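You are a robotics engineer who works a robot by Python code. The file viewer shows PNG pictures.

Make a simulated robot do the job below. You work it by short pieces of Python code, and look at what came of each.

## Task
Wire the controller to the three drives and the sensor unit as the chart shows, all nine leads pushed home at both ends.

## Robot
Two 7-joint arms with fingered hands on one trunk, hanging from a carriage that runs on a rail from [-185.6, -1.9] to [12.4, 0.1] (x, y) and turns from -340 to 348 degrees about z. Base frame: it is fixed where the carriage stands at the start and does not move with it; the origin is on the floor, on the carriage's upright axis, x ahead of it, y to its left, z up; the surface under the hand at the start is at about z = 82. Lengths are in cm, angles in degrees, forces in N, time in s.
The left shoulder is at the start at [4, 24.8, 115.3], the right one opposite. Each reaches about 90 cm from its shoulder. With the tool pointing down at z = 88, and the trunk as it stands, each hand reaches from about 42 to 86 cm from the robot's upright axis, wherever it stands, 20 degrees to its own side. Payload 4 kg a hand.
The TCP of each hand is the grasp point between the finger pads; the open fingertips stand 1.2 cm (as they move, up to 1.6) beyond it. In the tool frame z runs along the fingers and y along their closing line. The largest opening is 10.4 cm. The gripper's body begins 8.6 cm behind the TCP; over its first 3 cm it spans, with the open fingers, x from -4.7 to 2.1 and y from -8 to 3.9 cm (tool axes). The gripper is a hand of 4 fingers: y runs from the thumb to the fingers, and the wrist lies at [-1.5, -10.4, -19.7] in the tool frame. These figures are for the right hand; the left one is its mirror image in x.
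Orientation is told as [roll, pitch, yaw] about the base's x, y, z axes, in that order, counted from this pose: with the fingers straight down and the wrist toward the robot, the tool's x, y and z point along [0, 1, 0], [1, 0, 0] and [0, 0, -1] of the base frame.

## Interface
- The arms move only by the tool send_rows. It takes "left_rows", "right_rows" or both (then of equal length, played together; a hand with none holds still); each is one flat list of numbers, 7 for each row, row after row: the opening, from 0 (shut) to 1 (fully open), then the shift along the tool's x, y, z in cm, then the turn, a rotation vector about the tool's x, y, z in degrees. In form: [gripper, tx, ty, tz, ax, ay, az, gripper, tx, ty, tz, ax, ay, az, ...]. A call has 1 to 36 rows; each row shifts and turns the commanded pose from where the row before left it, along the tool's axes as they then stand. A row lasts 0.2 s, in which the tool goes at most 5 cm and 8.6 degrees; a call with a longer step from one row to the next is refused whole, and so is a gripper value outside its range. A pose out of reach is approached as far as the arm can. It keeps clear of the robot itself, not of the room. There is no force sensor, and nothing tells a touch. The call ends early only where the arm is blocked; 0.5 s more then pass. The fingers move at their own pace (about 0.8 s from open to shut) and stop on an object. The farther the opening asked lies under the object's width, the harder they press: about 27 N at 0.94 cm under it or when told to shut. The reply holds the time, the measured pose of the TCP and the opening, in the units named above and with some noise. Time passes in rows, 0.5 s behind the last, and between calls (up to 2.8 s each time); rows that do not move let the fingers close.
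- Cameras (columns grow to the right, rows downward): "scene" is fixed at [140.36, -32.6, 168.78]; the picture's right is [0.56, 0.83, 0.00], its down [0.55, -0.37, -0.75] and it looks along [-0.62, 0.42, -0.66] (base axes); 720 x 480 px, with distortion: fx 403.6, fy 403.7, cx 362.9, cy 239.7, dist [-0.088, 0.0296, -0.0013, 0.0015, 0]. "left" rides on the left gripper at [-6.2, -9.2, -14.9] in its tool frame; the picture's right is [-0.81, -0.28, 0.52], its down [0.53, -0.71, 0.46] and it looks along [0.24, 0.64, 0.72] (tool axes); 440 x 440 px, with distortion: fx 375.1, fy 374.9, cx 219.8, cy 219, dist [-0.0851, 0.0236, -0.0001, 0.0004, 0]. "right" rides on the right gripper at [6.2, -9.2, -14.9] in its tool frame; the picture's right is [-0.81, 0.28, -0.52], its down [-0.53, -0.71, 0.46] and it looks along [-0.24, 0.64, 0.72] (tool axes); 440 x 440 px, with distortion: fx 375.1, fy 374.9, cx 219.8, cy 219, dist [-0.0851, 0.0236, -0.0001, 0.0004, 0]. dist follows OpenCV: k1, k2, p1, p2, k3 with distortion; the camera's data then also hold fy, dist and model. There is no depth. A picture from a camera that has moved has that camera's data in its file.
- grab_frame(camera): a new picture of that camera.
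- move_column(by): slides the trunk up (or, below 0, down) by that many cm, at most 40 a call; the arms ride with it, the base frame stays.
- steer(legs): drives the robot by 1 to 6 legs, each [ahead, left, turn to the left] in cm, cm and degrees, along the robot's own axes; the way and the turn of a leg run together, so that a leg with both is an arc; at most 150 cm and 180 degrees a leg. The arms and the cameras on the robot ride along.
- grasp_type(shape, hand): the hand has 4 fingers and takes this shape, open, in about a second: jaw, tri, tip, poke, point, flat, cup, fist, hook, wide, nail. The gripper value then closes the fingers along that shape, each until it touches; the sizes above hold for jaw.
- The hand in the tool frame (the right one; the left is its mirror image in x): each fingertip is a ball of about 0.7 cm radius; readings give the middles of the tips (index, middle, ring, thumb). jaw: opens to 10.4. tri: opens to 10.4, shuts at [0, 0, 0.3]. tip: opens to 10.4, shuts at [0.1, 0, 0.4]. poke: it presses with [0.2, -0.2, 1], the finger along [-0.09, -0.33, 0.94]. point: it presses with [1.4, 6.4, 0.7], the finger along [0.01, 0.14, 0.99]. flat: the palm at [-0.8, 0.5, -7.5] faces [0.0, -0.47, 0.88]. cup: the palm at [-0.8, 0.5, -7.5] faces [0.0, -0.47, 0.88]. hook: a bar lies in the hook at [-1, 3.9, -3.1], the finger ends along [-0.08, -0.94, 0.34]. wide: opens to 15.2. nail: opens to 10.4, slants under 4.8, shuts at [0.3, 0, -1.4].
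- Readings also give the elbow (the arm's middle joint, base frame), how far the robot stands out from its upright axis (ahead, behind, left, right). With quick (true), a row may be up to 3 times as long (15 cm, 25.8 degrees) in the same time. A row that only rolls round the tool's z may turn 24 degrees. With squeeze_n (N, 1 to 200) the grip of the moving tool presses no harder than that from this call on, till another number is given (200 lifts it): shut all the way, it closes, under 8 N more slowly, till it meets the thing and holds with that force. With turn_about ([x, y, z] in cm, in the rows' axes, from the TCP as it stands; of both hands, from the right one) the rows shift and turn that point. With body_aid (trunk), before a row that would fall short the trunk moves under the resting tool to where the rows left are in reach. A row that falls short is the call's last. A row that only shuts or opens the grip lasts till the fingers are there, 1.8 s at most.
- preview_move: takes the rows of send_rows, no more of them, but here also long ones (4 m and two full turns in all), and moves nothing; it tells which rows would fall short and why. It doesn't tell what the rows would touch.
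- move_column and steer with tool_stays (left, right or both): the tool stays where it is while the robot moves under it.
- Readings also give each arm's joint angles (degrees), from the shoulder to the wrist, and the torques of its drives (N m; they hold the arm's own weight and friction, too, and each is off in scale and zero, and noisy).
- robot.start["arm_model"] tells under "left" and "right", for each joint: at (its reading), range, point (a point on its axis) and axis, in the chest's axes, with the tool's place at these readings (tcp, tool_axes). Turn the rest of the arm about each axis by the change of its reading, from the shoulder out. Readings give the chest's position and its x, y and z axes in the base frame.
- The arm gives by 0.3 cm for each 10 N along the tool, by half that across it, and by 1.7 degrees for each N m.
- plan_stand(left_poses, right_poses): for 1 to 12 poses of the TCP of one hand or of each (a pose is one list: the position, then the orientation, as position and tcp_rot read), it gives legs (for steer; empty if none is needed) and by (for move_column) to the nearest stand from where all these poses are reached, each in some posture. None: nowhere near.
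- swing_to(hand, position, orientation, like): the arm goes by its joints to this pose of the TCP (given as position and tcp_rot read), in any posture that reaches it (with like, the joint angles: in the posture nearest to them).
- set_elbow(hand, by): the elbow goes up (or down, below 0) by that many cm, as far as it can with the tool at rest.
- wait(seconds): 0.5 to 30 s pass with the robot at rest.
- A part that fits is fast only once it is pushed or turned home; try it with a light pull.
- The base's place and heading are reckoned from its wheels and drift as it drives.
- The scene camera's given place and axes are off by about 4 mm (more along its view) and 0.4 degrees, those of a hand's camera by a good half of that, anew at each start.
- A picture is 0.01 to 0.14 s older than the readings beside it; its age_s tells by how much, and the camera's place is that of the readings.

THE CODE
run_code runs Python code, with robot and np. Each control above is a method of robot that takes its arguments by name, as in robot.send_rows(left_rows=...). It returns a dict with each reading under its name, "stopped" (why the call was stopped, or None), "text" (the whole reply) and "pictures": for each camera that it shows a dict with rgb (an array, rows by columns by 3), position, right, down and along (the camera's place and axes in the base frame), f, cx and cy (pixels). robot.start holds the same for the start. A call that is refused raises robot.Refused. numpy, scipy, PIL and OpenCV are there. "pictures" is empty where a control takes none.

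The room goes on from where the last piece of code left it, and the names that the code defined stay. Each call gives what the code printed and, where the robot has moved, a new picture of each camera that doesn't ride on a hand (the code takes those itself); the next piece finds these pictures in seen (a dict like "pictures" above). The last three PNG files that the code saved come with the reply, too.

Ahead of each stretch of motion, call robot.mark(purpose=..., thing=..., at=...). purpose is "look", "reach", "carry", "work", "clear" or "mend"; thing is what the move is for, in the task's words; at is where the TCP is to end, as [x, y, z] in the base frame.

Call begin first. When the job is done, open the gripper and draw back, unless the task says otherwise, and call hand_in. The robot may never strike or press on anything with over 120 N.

Request:
begin()

```text
The code runs in /workdir/runs/start0.
time: 0.0
left_position: [54.98, 31.96, 110.92]
left_tcp_rot: [0.0, 0.0, 0.0]
left_gripper_width: 10.37
left_shape: jaw
left_fingertips: [[-0.61, 5.86, 0.34], [1.08, 5.89, 0.35], [2.83, 6.03, 0.04], [0.02, -5.95, 0.19]]
left_joint angles: [57.7, 48.5, -21.9, 109.2, 54.2, -105.5, 29.9]
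left_joint torques: [14.09, 3.68, 5.81, 1.82, -0.22, 0.53, -0.08]
left_elbow: [24.41, 48.27, 105.57]
right_position: [58.83, -15.14, 121.56]
right_tcp_rot: [0.0, 0.0, 0.0]
right_gripper_width: 10.36
right_shape: jaw
right_fingertips: [[0.61, 5.74, 0.35], [-1.07, 5.95, 0.39], [-2.88, 5.92, 0.01], [-0.05, -5.87, 0.24]]
right_joint angles: [101.1, 34.5, -63.6, 90.5, -111.4, 100.5, -131.0]
right_joint torques: [17.4, -1.4, 7.8, -1.23, -0.37, -0.49, 0.02]
right_elbow: [31.48, -40.75, 121.82]
trunk travel left (down, up): [-27.5, 48.8]
robot x, y, heading: [0.01, 0.02, -0.1]
stands out: [66.3, 9.4, 56.6, 49.0]
chest position: [-0.03, 0.11, 115.29]
chest axes: [[1.0, 0.0, 0.0], [0.0, 1.0, 0.0], [0.0, 0.0, 1.0]]
at 0 s; pictures: scene
```

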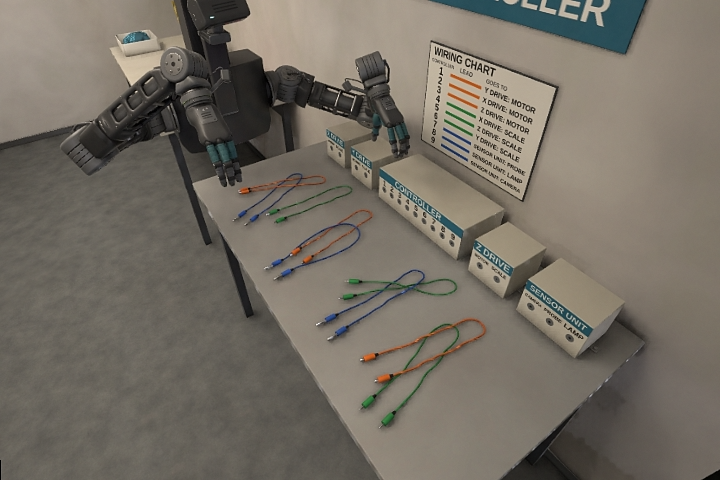

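```python
import numpy as np, cv2
from PIL import Image
print(robot.start.keys())
print(robot.start['arm_model'])
def save(p,name,s=1,crop=None):
    im=p['rgb'] if isinstance(p,dict) else p
    if crop: im=im[crop[1]:crop[3],crop[0]:crop[2]]
    if s!=1: im=cv2.resize(im,None,fx=s,fy=s,interpolation=cv2.INTER_CUBIC)
    Image.fromarray(im).save(name)
sc=robot.grab_frame(camera='scene')
print(sc.keys()); 
S0=sc['pictures']['scene']
print({k:v for k,v in S0.items() if k!='rgb'})
save(S0,'s.png',2.5)
L0=robot.grab_frame(camera='left')['pictures']['left']
R0=robot.grab_frame(camera='right')['pictures']['right']
save(L0,'l.png',2);save(R0,'r.png',2)
print({k:v for k,v in L0.items() if k!='rgb'})
```

```text
dict_keys(['stopped', 'text', 'time', 'left_position', 'left_tcp_rot', 'left_gripper_width', 'left_shape', 'left_fingertips', 'left_joint angles', 'left_joint torques', 'left_elbow', 'right_position', 'right_tcp_rot', 'right_gripper_width', 'right_shape', 'right_fingertips', 'right_joint angles', 'right_joint torques', 'right_elbow', 'trunk travel left (down, up)', 'robot x, y, heading', 'stands out', 'chest position', 'chest axes', 'pictures', 'arm_model'])
{'left': {'at': [57.74, 48.5, -21.91, 109.19, 54.23, -105.48, 29.85], 'range': [[-66.0, 170.0], [-23.0, 147.0], [-147.0, 147.0], [2.0, 144.0], [-164.0, 164.0], [-115.0, 115.0], [-172.0, 172.0]], 'point': [[4.0, 17.65, 0.0], [4.0, 24.83, 0.0], [9.45, 32.12, -3.44], [24.43, 48.37, -9.52], [32.5, 44.9, -1.85], [44.61, 33.43, 15.27], [47.92, 33.43, 10.88]], 'axis': [[0.0, -1.0, 0.0], [0.5338, 0.0, 0.8456], [-0.5603, -0.749, 0.3537], [0.3884, -0.6147, -0.6865], [-0.5068, 0.4797, -0.7163], [-0.3975, -0.8673, -0.2996], [-0.6019, 0.0, 0.7986]], 'slides': [False, False, False, False, False, False, False], 'tcp': [55.06, 31.93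, -4.45], 'tool_axes': [[0.0, 1.0, 0.0], [1.0, 0.0, 0.0001], [0.0001, 0.0, -1.0]]}, 'right': {'at': [101.1, 34.51, -63.56, 90.49, -111.39, 100.47, -130.96], 'range': [[-66.0, 170.0], [-23.0, 147.0], [-147.0, 147.0], [2.0, 144.0], [-164.0, 164.0], [-115.0, 115.0], [-172.0, 172.0]], 'point': [[4.0, -17.65, 0.0], [4.0, -24.83, 0.0], [11.87, -30.34, 1.55], [31.5, -40.94, 6.79], [38.56, -34.31, 13.29], [48.25, -16.56, 26.04], [51.56, -16.56, 21.65]], 'axis': [[0.0, -1.0, 0.0], [0.1924, 0.0, -0.9813], [0.8086, -0.5666, 0.1586], [-0.4199, -0.3669, 0.8301], [0.4052, 0.7426, 0.5332], [-0.6031, 0.6555, -0.4546], [0.6021, 0.0002, -0.7984]], 'slides': [False, False, False, False, False, False, False], 'tcp': [58.7, -15.06, 6.32], 'tool_axes': [[-0.0002, 1.0, 0.0001], [1.0, 0.0002, 0.0003], [0.0003, 0.0001, -1.0]]}}
dict_keys(['stopped', 'text', 'taken', 'pictures'])
{'position': array([140.36, -32.6 , 168.78]), 'right': array([0.5583, 0.8297, 0.    ]), 'down': array([ 0.5478, -0.3686, -0.7511]), 'along': array([-0.6231,  0.4193, -0.6602]), 'f': 403.6, 'cx': 362.9, 'cy': 239.7, 'fy': 403.7, 'dist': array([-0.088 ,  0.0296, -0.0013,  0.0015,  0.    ]), 'model': 'radial', 'age_s': 0.117}
{'position': array([ 45.77,  25.76, 125.78]), 'right': array([-0.2759, -0.8104, -0.5169]), 'down': array([-0.7134,  0.533 , -0.455 ]), 'along': array([ 0.6442,  0.2433, -0.7252]), 'f': 375.1, 'cx': 219.8, 'cy': 219.0, 'fy': 374.9, 'dist': array([-0.0851,  0.0236, -0.0001,  0.0004,  0.    ]), 'model': 'radial', 'age_s': 0.021}
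at 0 s; pictures: s.png, l.png, r.png
```

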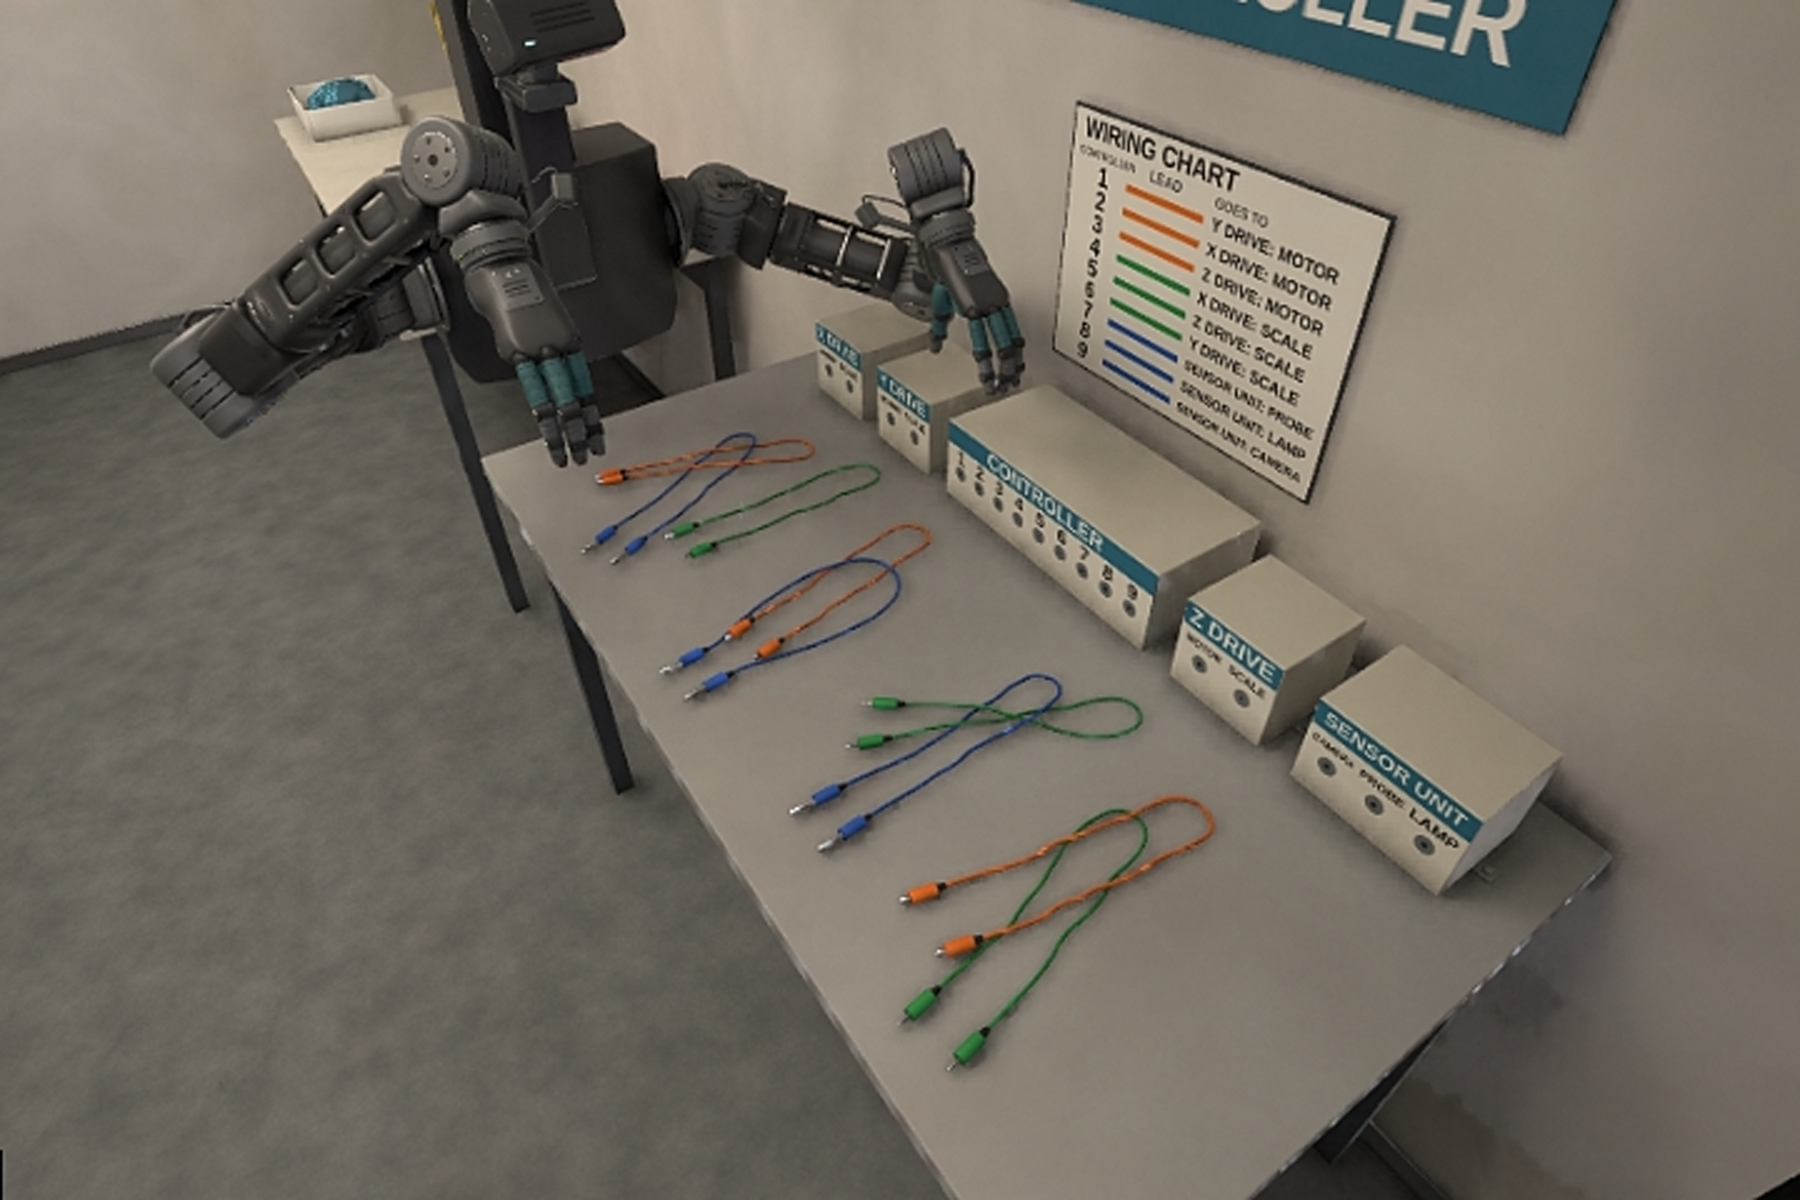

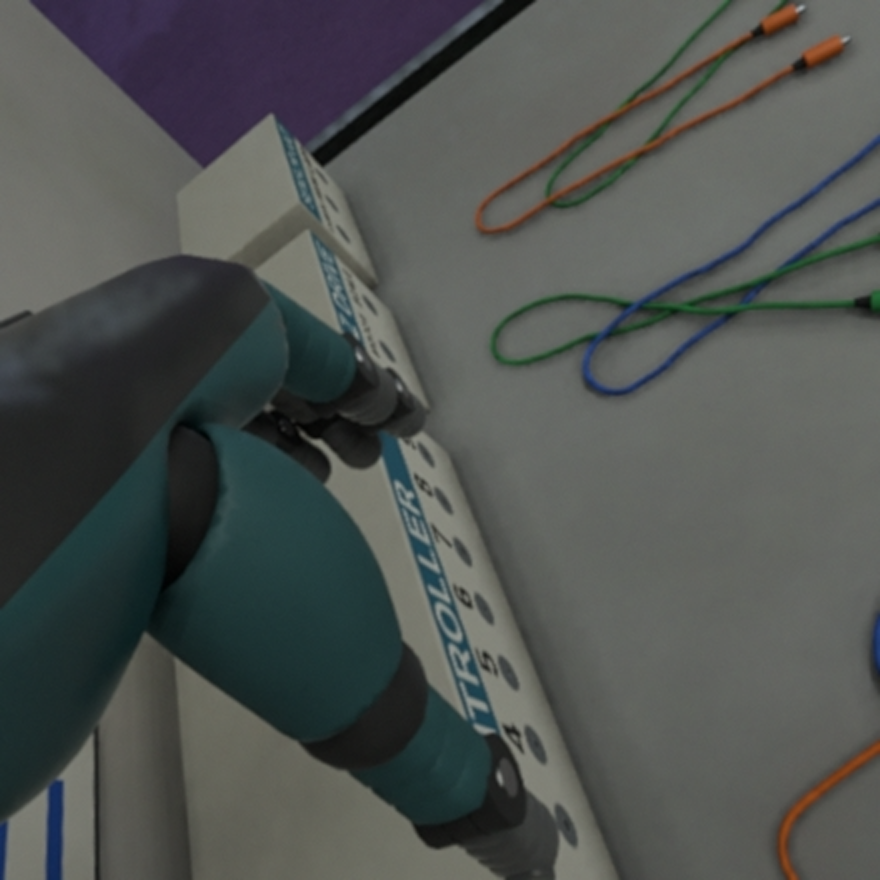

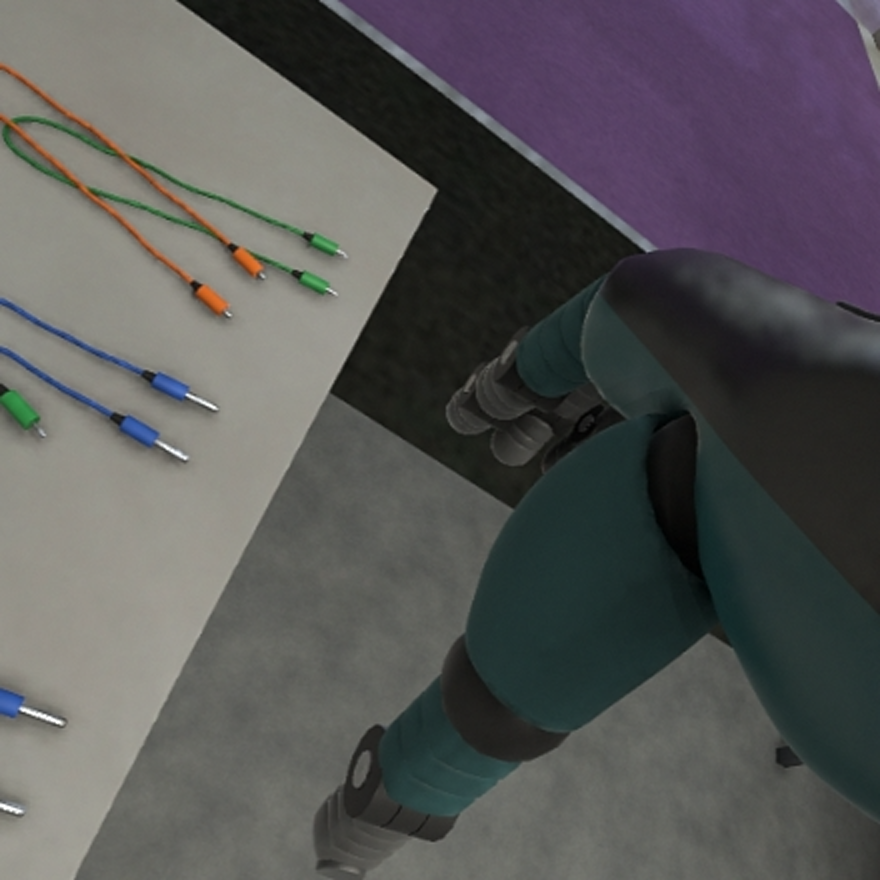

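```python
def avg(cam,n=8):
    ps=[robot.grab_frame(camera=cam)['pictures'][cam] for i in range(n)]
    p=dict(ps[-1]); p['rgb']=np.clip(np.mean([q['rgb'].astype(float) for q in ps],0)+.5,0,255).astype(np.uint8)
    for k in ['position','right','down','along']:
        p[k]=np.mean([q[k] for q in ps],0)
    return p
def Kof(p): return np.array([[p['f'],0,p['cx']],[0,p['fy'],p['cy']],[0,0,1.]])
def Rof(p):
    M=np.array([p['right'],p['down'],p['along']]); U,_,V=np.linalg.svd(M); return U@V
def ray(p,uv):
    n=cv2.undistortPointsIter(np.array(uv,float).reshape(-1,1,2),Kof(p),np.array(p['dist']),None,None,(3,50,1e-9)).reshape(-1,2)
    d=np.c_[n,np.ones(len(n))]@Rof(p); d/=np.linalg.norm(d,axis=1)[:,None]
    return d[0] if np.ndim(uv)==1 else d
def hit(p,uv,val,ax=2):
    d=ray(p,uv); t=(val-p['position'][ax])/d[...,ax]
    return p['position']+d*np.asarray(t)[...,None]
def proj(p,X):
    X=np.array(X,float); Y=(X.reshape(-1,3)-p['position'])@Rof(p).T
    uv=cv2.projectPoints(Y,np.zeros(3),np.zeros(3),Kof(p),np.array(p['dist']))[0].reshape(-1,2)
    return uv[0] if X.ndim==1 else uv
def tri(obs):
    A=np.zeros((3,3));b=np.zeros(3)
    for p,uv in obs:
        d=ray(p,uv);M=np.eye(3)-np.outer(d,d);A+=M;b+=M@p['position']
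    X=np.linalg.solve(A,b)
    return X,[np.round(proj(p,X)-uv,1) for p,uv in obs]
def zoom(p,name,crop,s,grid=10,marks=(),gain=1):
    im=p['rgb'] if isinstance(p,dict) else p
    x0,y0,x1,y1=crop
    im=cv2.resize(im[y0:y1,x0:x1],None,fx=s,fy=s,interpolation=cv2.INTER_CUBIC)
    im=np.clip(im.astype(float)*gain,0,255).astype(np.uint8).copy()
    f=lambda u,v:(int(round((u-x0+.5)*s-.5)),int(round((v-y0+.5)*s-.5)))
    if grid:
        for u in range((x0//grid+1)*grid,x1,grid):
            a=f(u,y0)[0]; cv2.line(im,(a,0),(a,8),(255,255,0),1); cv2.putText(im,str(u),(a-12,20),0,.4,(255,255,0),1)
        for v in range((y0//grid+1)*grid,y1,grid):
            a=f(x0,v)[1]; cv2.line(im,(0,a),(8,a),(255,255,0),1); cv2.putText(im,str(v),(10,a+4),0,.4,(255,255,0),1)
    for m in marks:
        cv2.drawMarker(im,f(m[0],m[1]),(255,0,255) if len(m)<3 else m[2],cv2.MARKER_CROSS,9,1)
    if name: Image.fromarray(im).save(name)
    return im
S0=avg('scene',12);L0=avg('left',6);R0=avg('right',6)
zoom(S0,'a.png',(310,110,480,270),7)
zoom(S0,'b.png',(220,155,390,295),7)
zoom(S0,'c.png',(410,30,570,210),6)
np.set_printoptions(precision=2,suppress=True,linewidth=150)
for uv in [(193,183),(325,141),(645,342),(383,479)]: print(uv,hit(S0,uv,82))
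```

```text
(193, 183) [ -7.25 -14.38  82.  ]
(325, 141) [-7.52 46.12 82.  ]
(645, 342) [133.11  60.86  82.  ]
(383, 479) [120.24 -14.32  82.  ]
at 0 s; pictures: a.png, b.png, c.png
```

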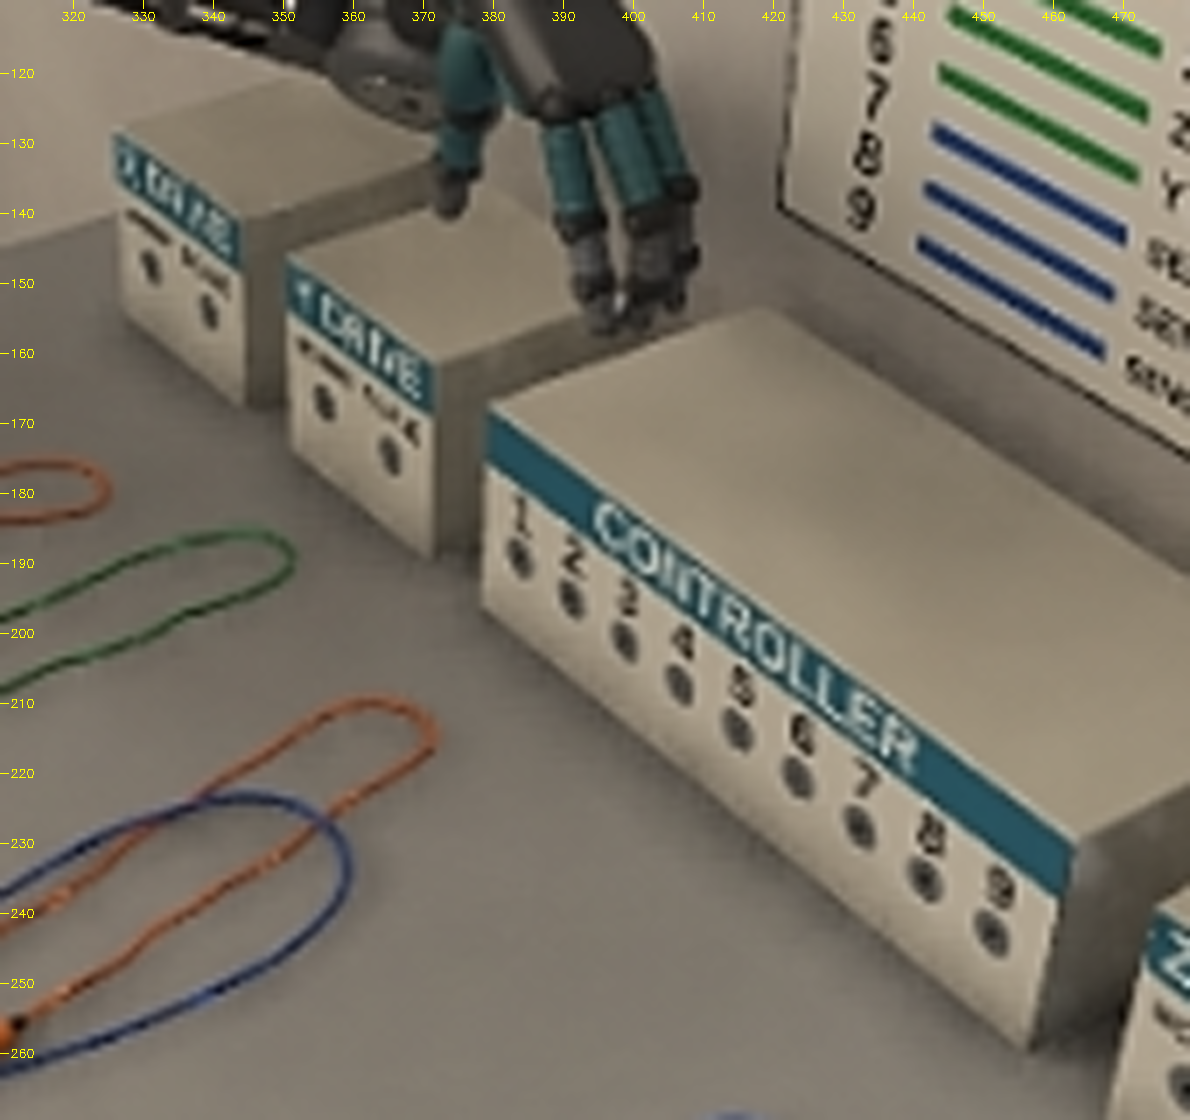

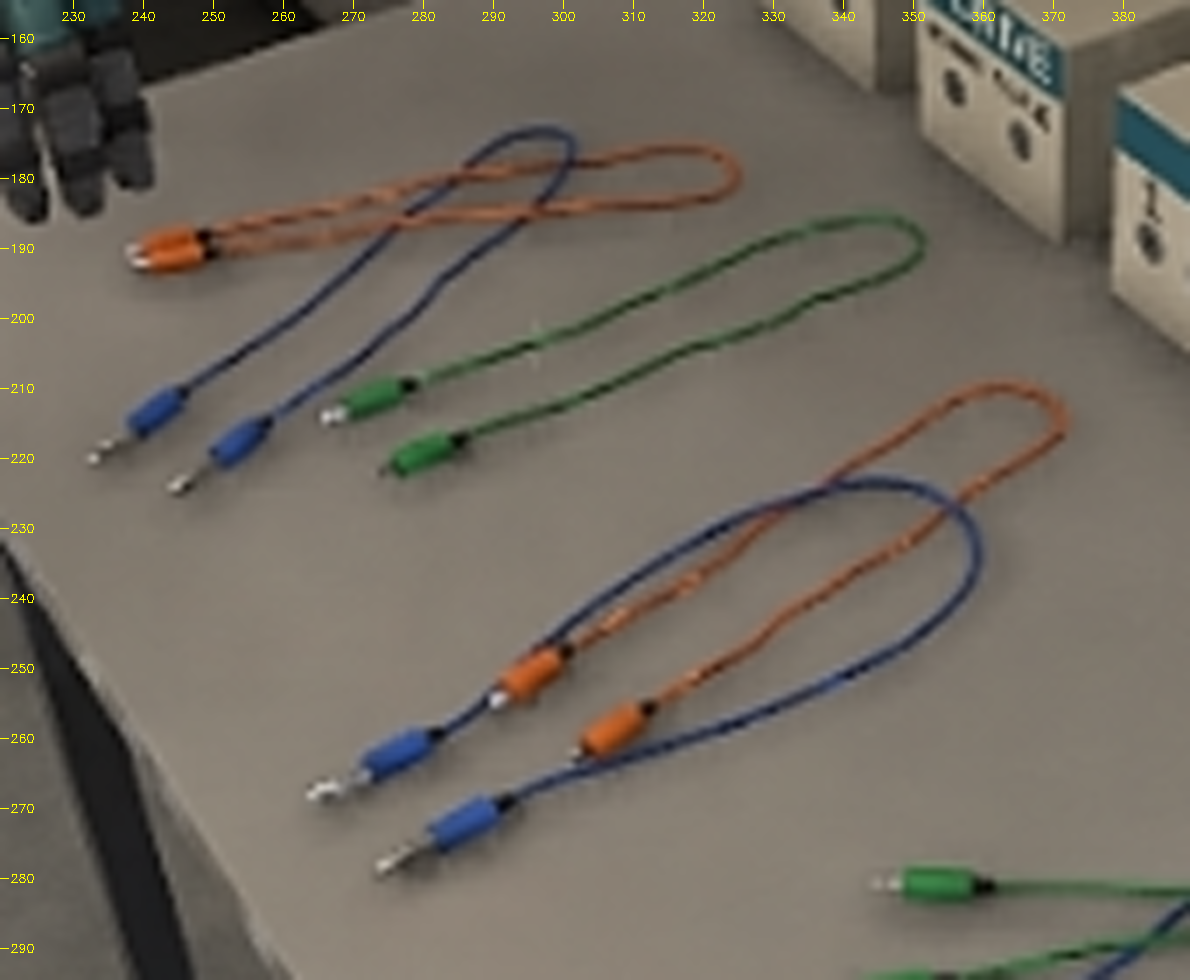

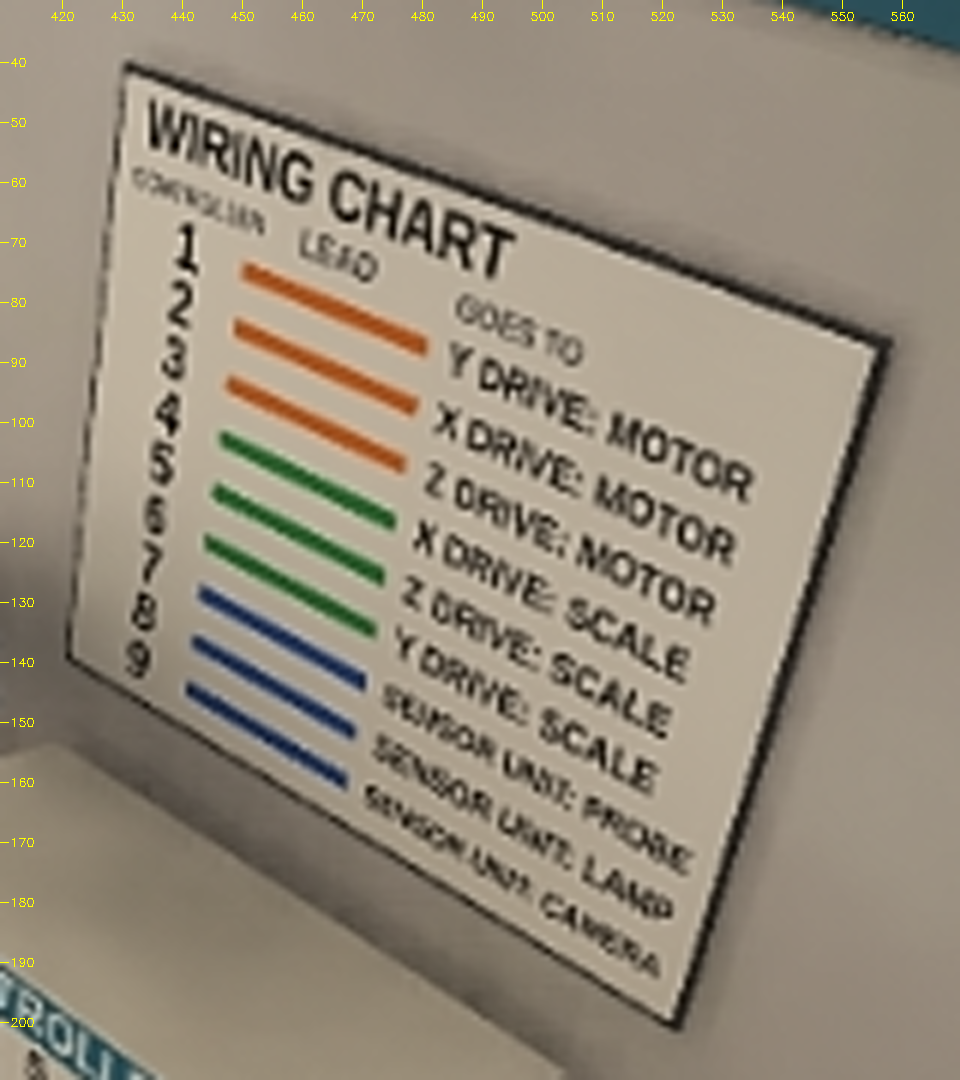

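```python
def ortho(p,name,xr,yr,z=82.5,s=10,gain=1.2,marks=()):
    xs=np.arange(xr[0],xr[1],1/s); ys=np.arange(yr[1],yr[0],-1/s)
    X,Y=np.meshgrid(xs,ys); P=np.c_[X.ravel(),Y.ravel(),np.full(X.size,z)]
    Yc=(P-p['position'])@Rof(p).T
    n=Yc[:,:2]/np.maximum(Yc[:,2:],1e-3); r2=(n**2).sum(1); k=p['dist']
    rad=1+k[0]*r2+k[1]*r2**2
    xd=n[:,0]*rad+2*k[2]*n[:,0]*n[:,1]+k[3]*(r2+2*n[:,0]**2); yd=n[:,1]*rad+k[2]*(r2+2*n[:,1]**2)+2*k[3]*n[:,0]*n[:,1]
    u=(xd*p['f']+p['cx']).reshape(X.shape).astype(np.float32); v=(yd*p['fy']+p['cy']).reshape(X.shape).astype(np.float32)
    im=cv2.remap(p['rgb'],u,v,cv2.INTER_CUBIC)
    im=np.clip(im*gain,0,255).astype(np.uint8)
    g=10 if s<20 else (2 if s<50 else 1)
    for x in range(int(np.ceil(xr[0]/g))*g,int(xr[1]),g):
        a=int((x-xr[0])*s); cv2.line(im,(a,0),(a,8),(255,255,0),1); cv2.putText(im,str(x),(a-8,20),0,.4,(255,255,0),1)
        for y in range(int(np.ceil(yr[0]/g))*g,int(yr[1]),g):
            cv2.circle(im,(a,int((yr[1]-y)*s)),1,(255,255,0),-1)
    for y in range(int(np.ceil(yr[0]/g))*g,int(yr[1]),g):
        a=int((yr[1]-y)*s); cv2.line(im,(0,a),(8,a),(255,255,0),1); cv2.putText(im,str(y),(10,a+4),0,.4,(255,255,0),1)
    for m in marks: cv2.drawMarker(im,(int(round((m[0]-xr[0])*s)),int(round((yr[1]-m[1])*s))),(255,0,255),cv2.MARKER_CROSS,9,1)
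    if name: Image.fromarray(im).save(name)
    return im
ortho(S0,'a.png',(-12,138),(-20,65),s=12)
zoom(S0,'b.png',(455,215,635,365),7)
zoom(S0,'c.png',(305,260,495,440),6)
for uv in [(326.5,154),(344.5,167.3),(351.5,175),(371.5,189),(378.5,196.5),(456.5,259.5),(468,272),(503,297.5),(516,308.5),(576,358)]: print(uv,hit(S0,uv,82))
```

```text
(326.5, 154) [ 3.2  40.73 82.  ]
(344.5, 167.3) [16.91 41.36 82.  ]
(351.5, 175) [23.47 40.56 82.  ]
(371.5, 189) [36.06 41.53 82.  ]
(378.5, 196.5) [41.55 40.87 82.  ]
(456.5, 259.5) [82.35 41.36 82.  ]
(468, 272) [88.25 40.46 82.  ]
(503, 297.5) [101.12  41.53  82.  ]
(516, 308.5) [105.91  41.47  82.  ]
(576, 358) [125.26  41.58  82.  ]
at 0 s; pictures: a.png, b.png, c.png
```

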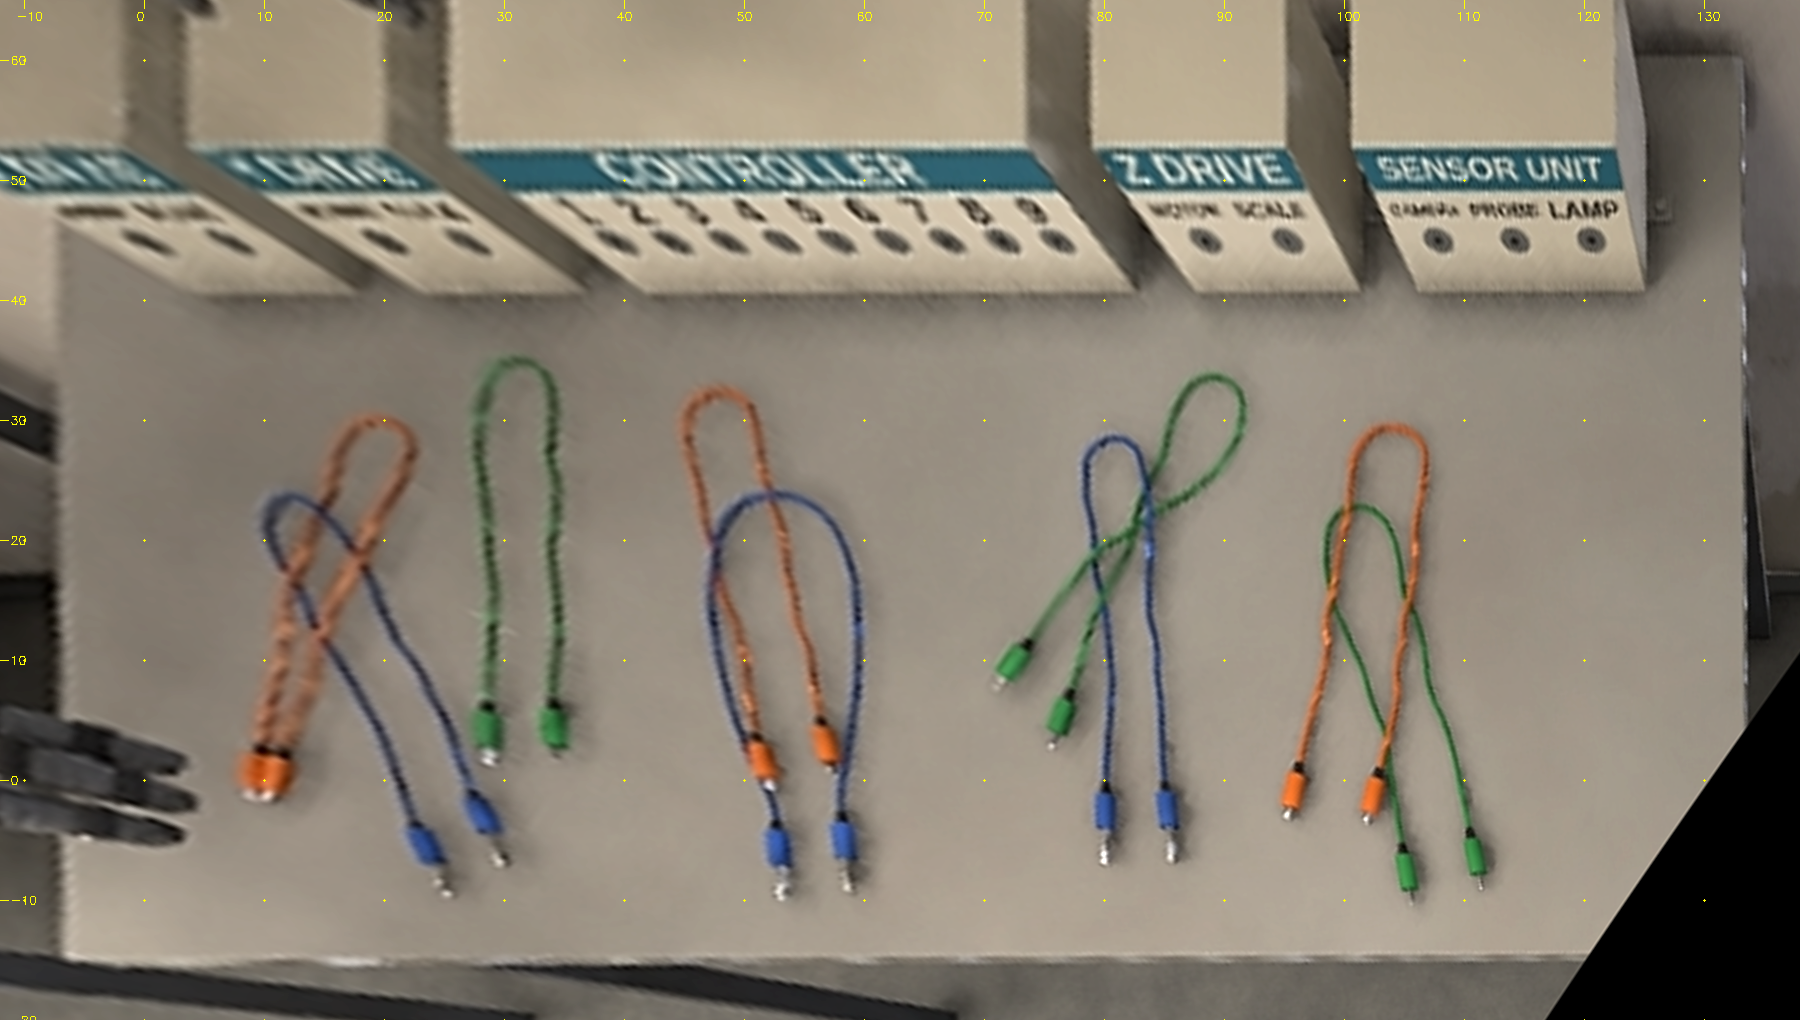

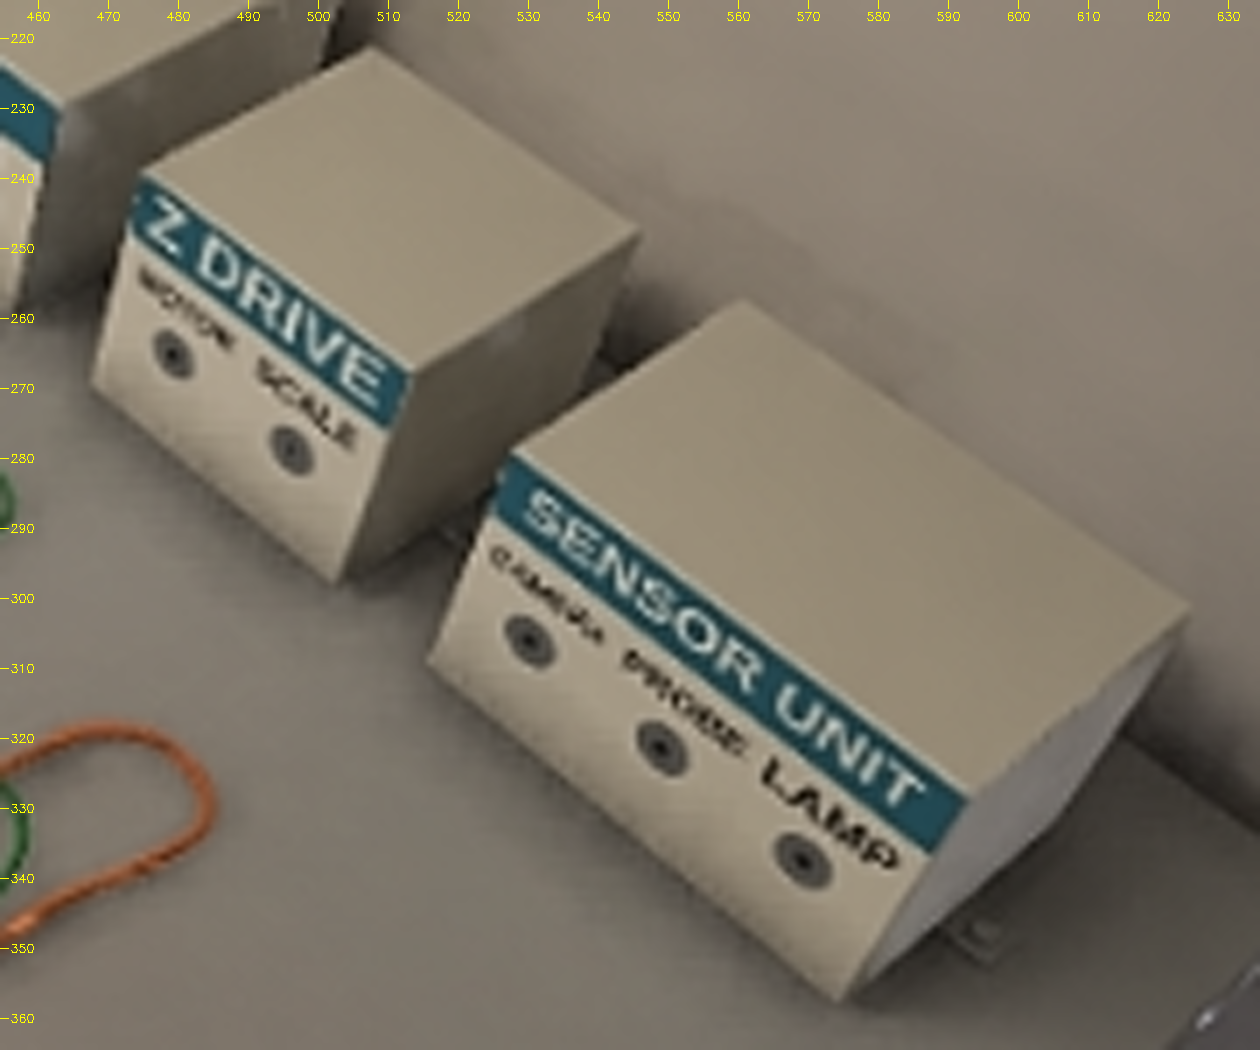

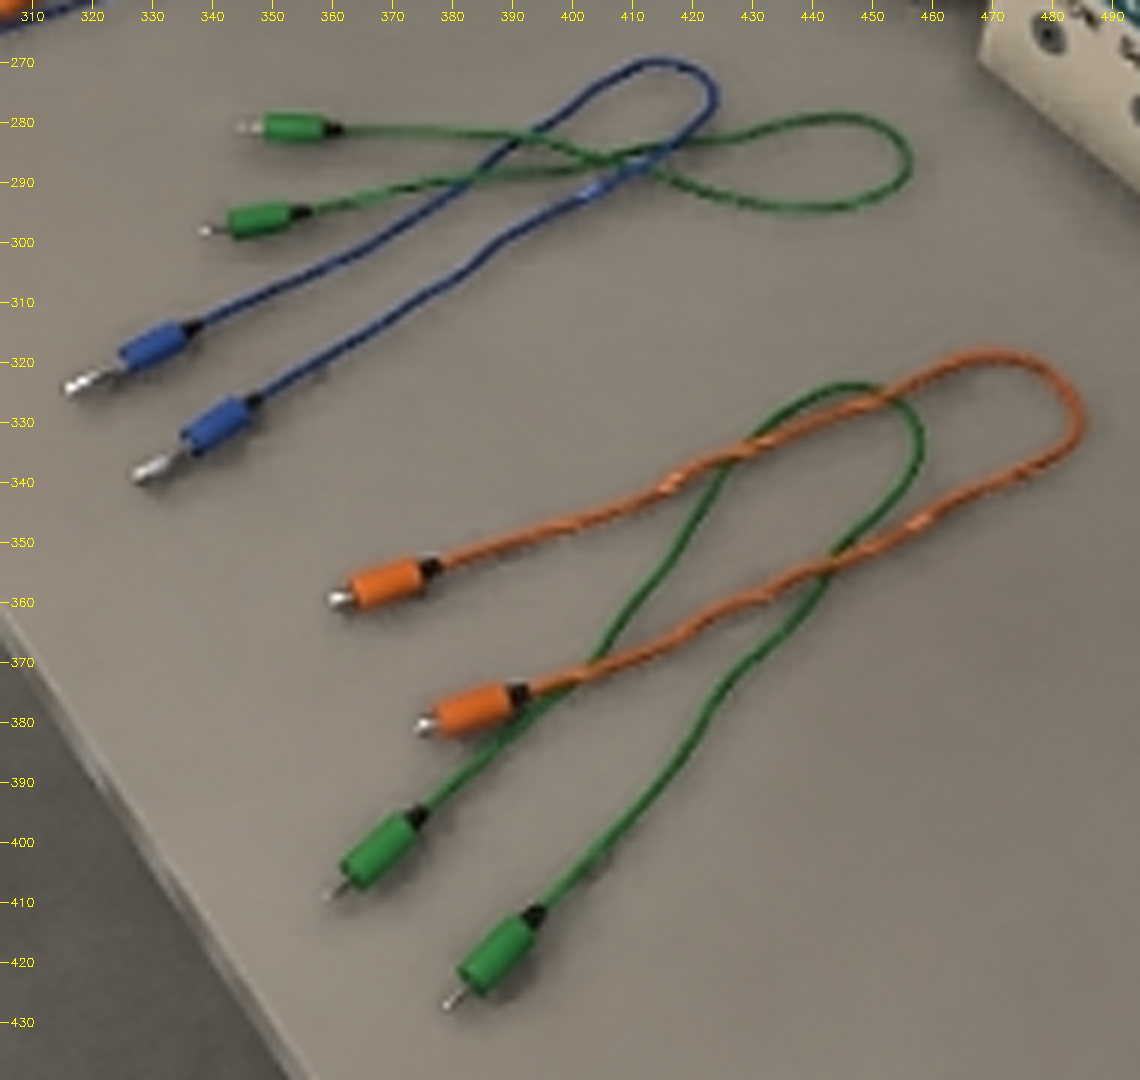

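```python
zoom(R0,'a.png',(0,90,190,250),6)
zoom(L0,'b.png',(120,50,320,440),4,grid=20)
zoom(S0,'c.png',(150,0,330,200),6)
for h in ['left','right']:
    for pos in [[122,38,87],[115,38,87],[108,38,87]]:
        for rot in [[0,-60,0],[0,-50,20],[0,-45,0],[0,-30,0]]:
            r=robot.plan_stand(**{h+'_poses':[pos+rot]})
            print(h,pos,rot,r['text'][:200] if r else r)
```

```text
left [122, 38, 87] [0, -60, 0] legs: None
by: None
left [122, 38, 87] [0, -50, 20] legs: None
by: None
left [122, 38, 87] [0, -45, 0] legs: None
by: None
left [122, 38, 87] [0, -30, 0] legs: None
by: None
left [115, 38, 87] [0, -60, 0] legs: None
by: None
left [115, 38, 87] [0, -50, 20] legs: [[12.08, 0.12, 0.0], [0.0, 0.0, -60.0]]
by: -10.0
left [115, 38, 87] [0, -45, 0] legs: None
by: None
left [115, 38, 87] [0, -30, 0] legs: None
by: None
left [108, 38, 87] [0, -60, 0] legs: [[12.08, 0.12, 0.0], [0.0, 0.0, -30.0]]
by: -10.0
left [108, 38, 87] [0, -50, 20] legs: [[12.08, 0.12, 0.0], [0.0, 0.0, -60.0]]
by: -10.0
left [108, 38, 87] [0, -45, 0] legs: [[12.08, 0.12, 0.0], [0.0, 0.0, -60.0]]
by: -10.0
left [108, 38, 87] [0, -30, 0] legs: [[12.08, 0.12, 0.0], [0.0, 0.0, -60.0]]
by: -10.0
right [122, 38, 87] [0, -60, 0] legs: None
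by: None
right [122, 38, 87] [0, -50, 20] legs: None
by: None
right [122, 38, 87] [0, -45, 0] legs: None
by: None
right [122, 38, 87] [0, -30, 0] legs: None
by: None
right [115, 38, 87] [0, -60, 0] legs: None
by: None
right [115, 38, 87] [0, -50, 20] legs: None
by: None
right [115, 38, 87] [0, -45, 0] legs: None
by: None
right [115, 38, 87] [0, -30, 0] legs: None
by: None
right [108, 38, 87] [0, -60, 0] legs: [[12.08, 0.12, 0.0], [0.0, 0.0, 90.0]]
by: -10.0
right [108, 38, 87] [0, -50, 20] legs: [[12.08, 0.12, 0.0], [0.0, 0.0, 90.0]]
by: -10.0
right [108, 38, 87] [0, -45, 0] legs: [[12.08, 0.12, 0.0], [0.0, 0.0, 90.0]]
by: -10.0
right [108, 38, 87] [0, -30, 0] legs: [[12.08, 0.12, 0.0], [0.0, 0.0, 90.0]]
by: -10.0
at 0 s; pictures: scene, a.png, b.png, c.png
```

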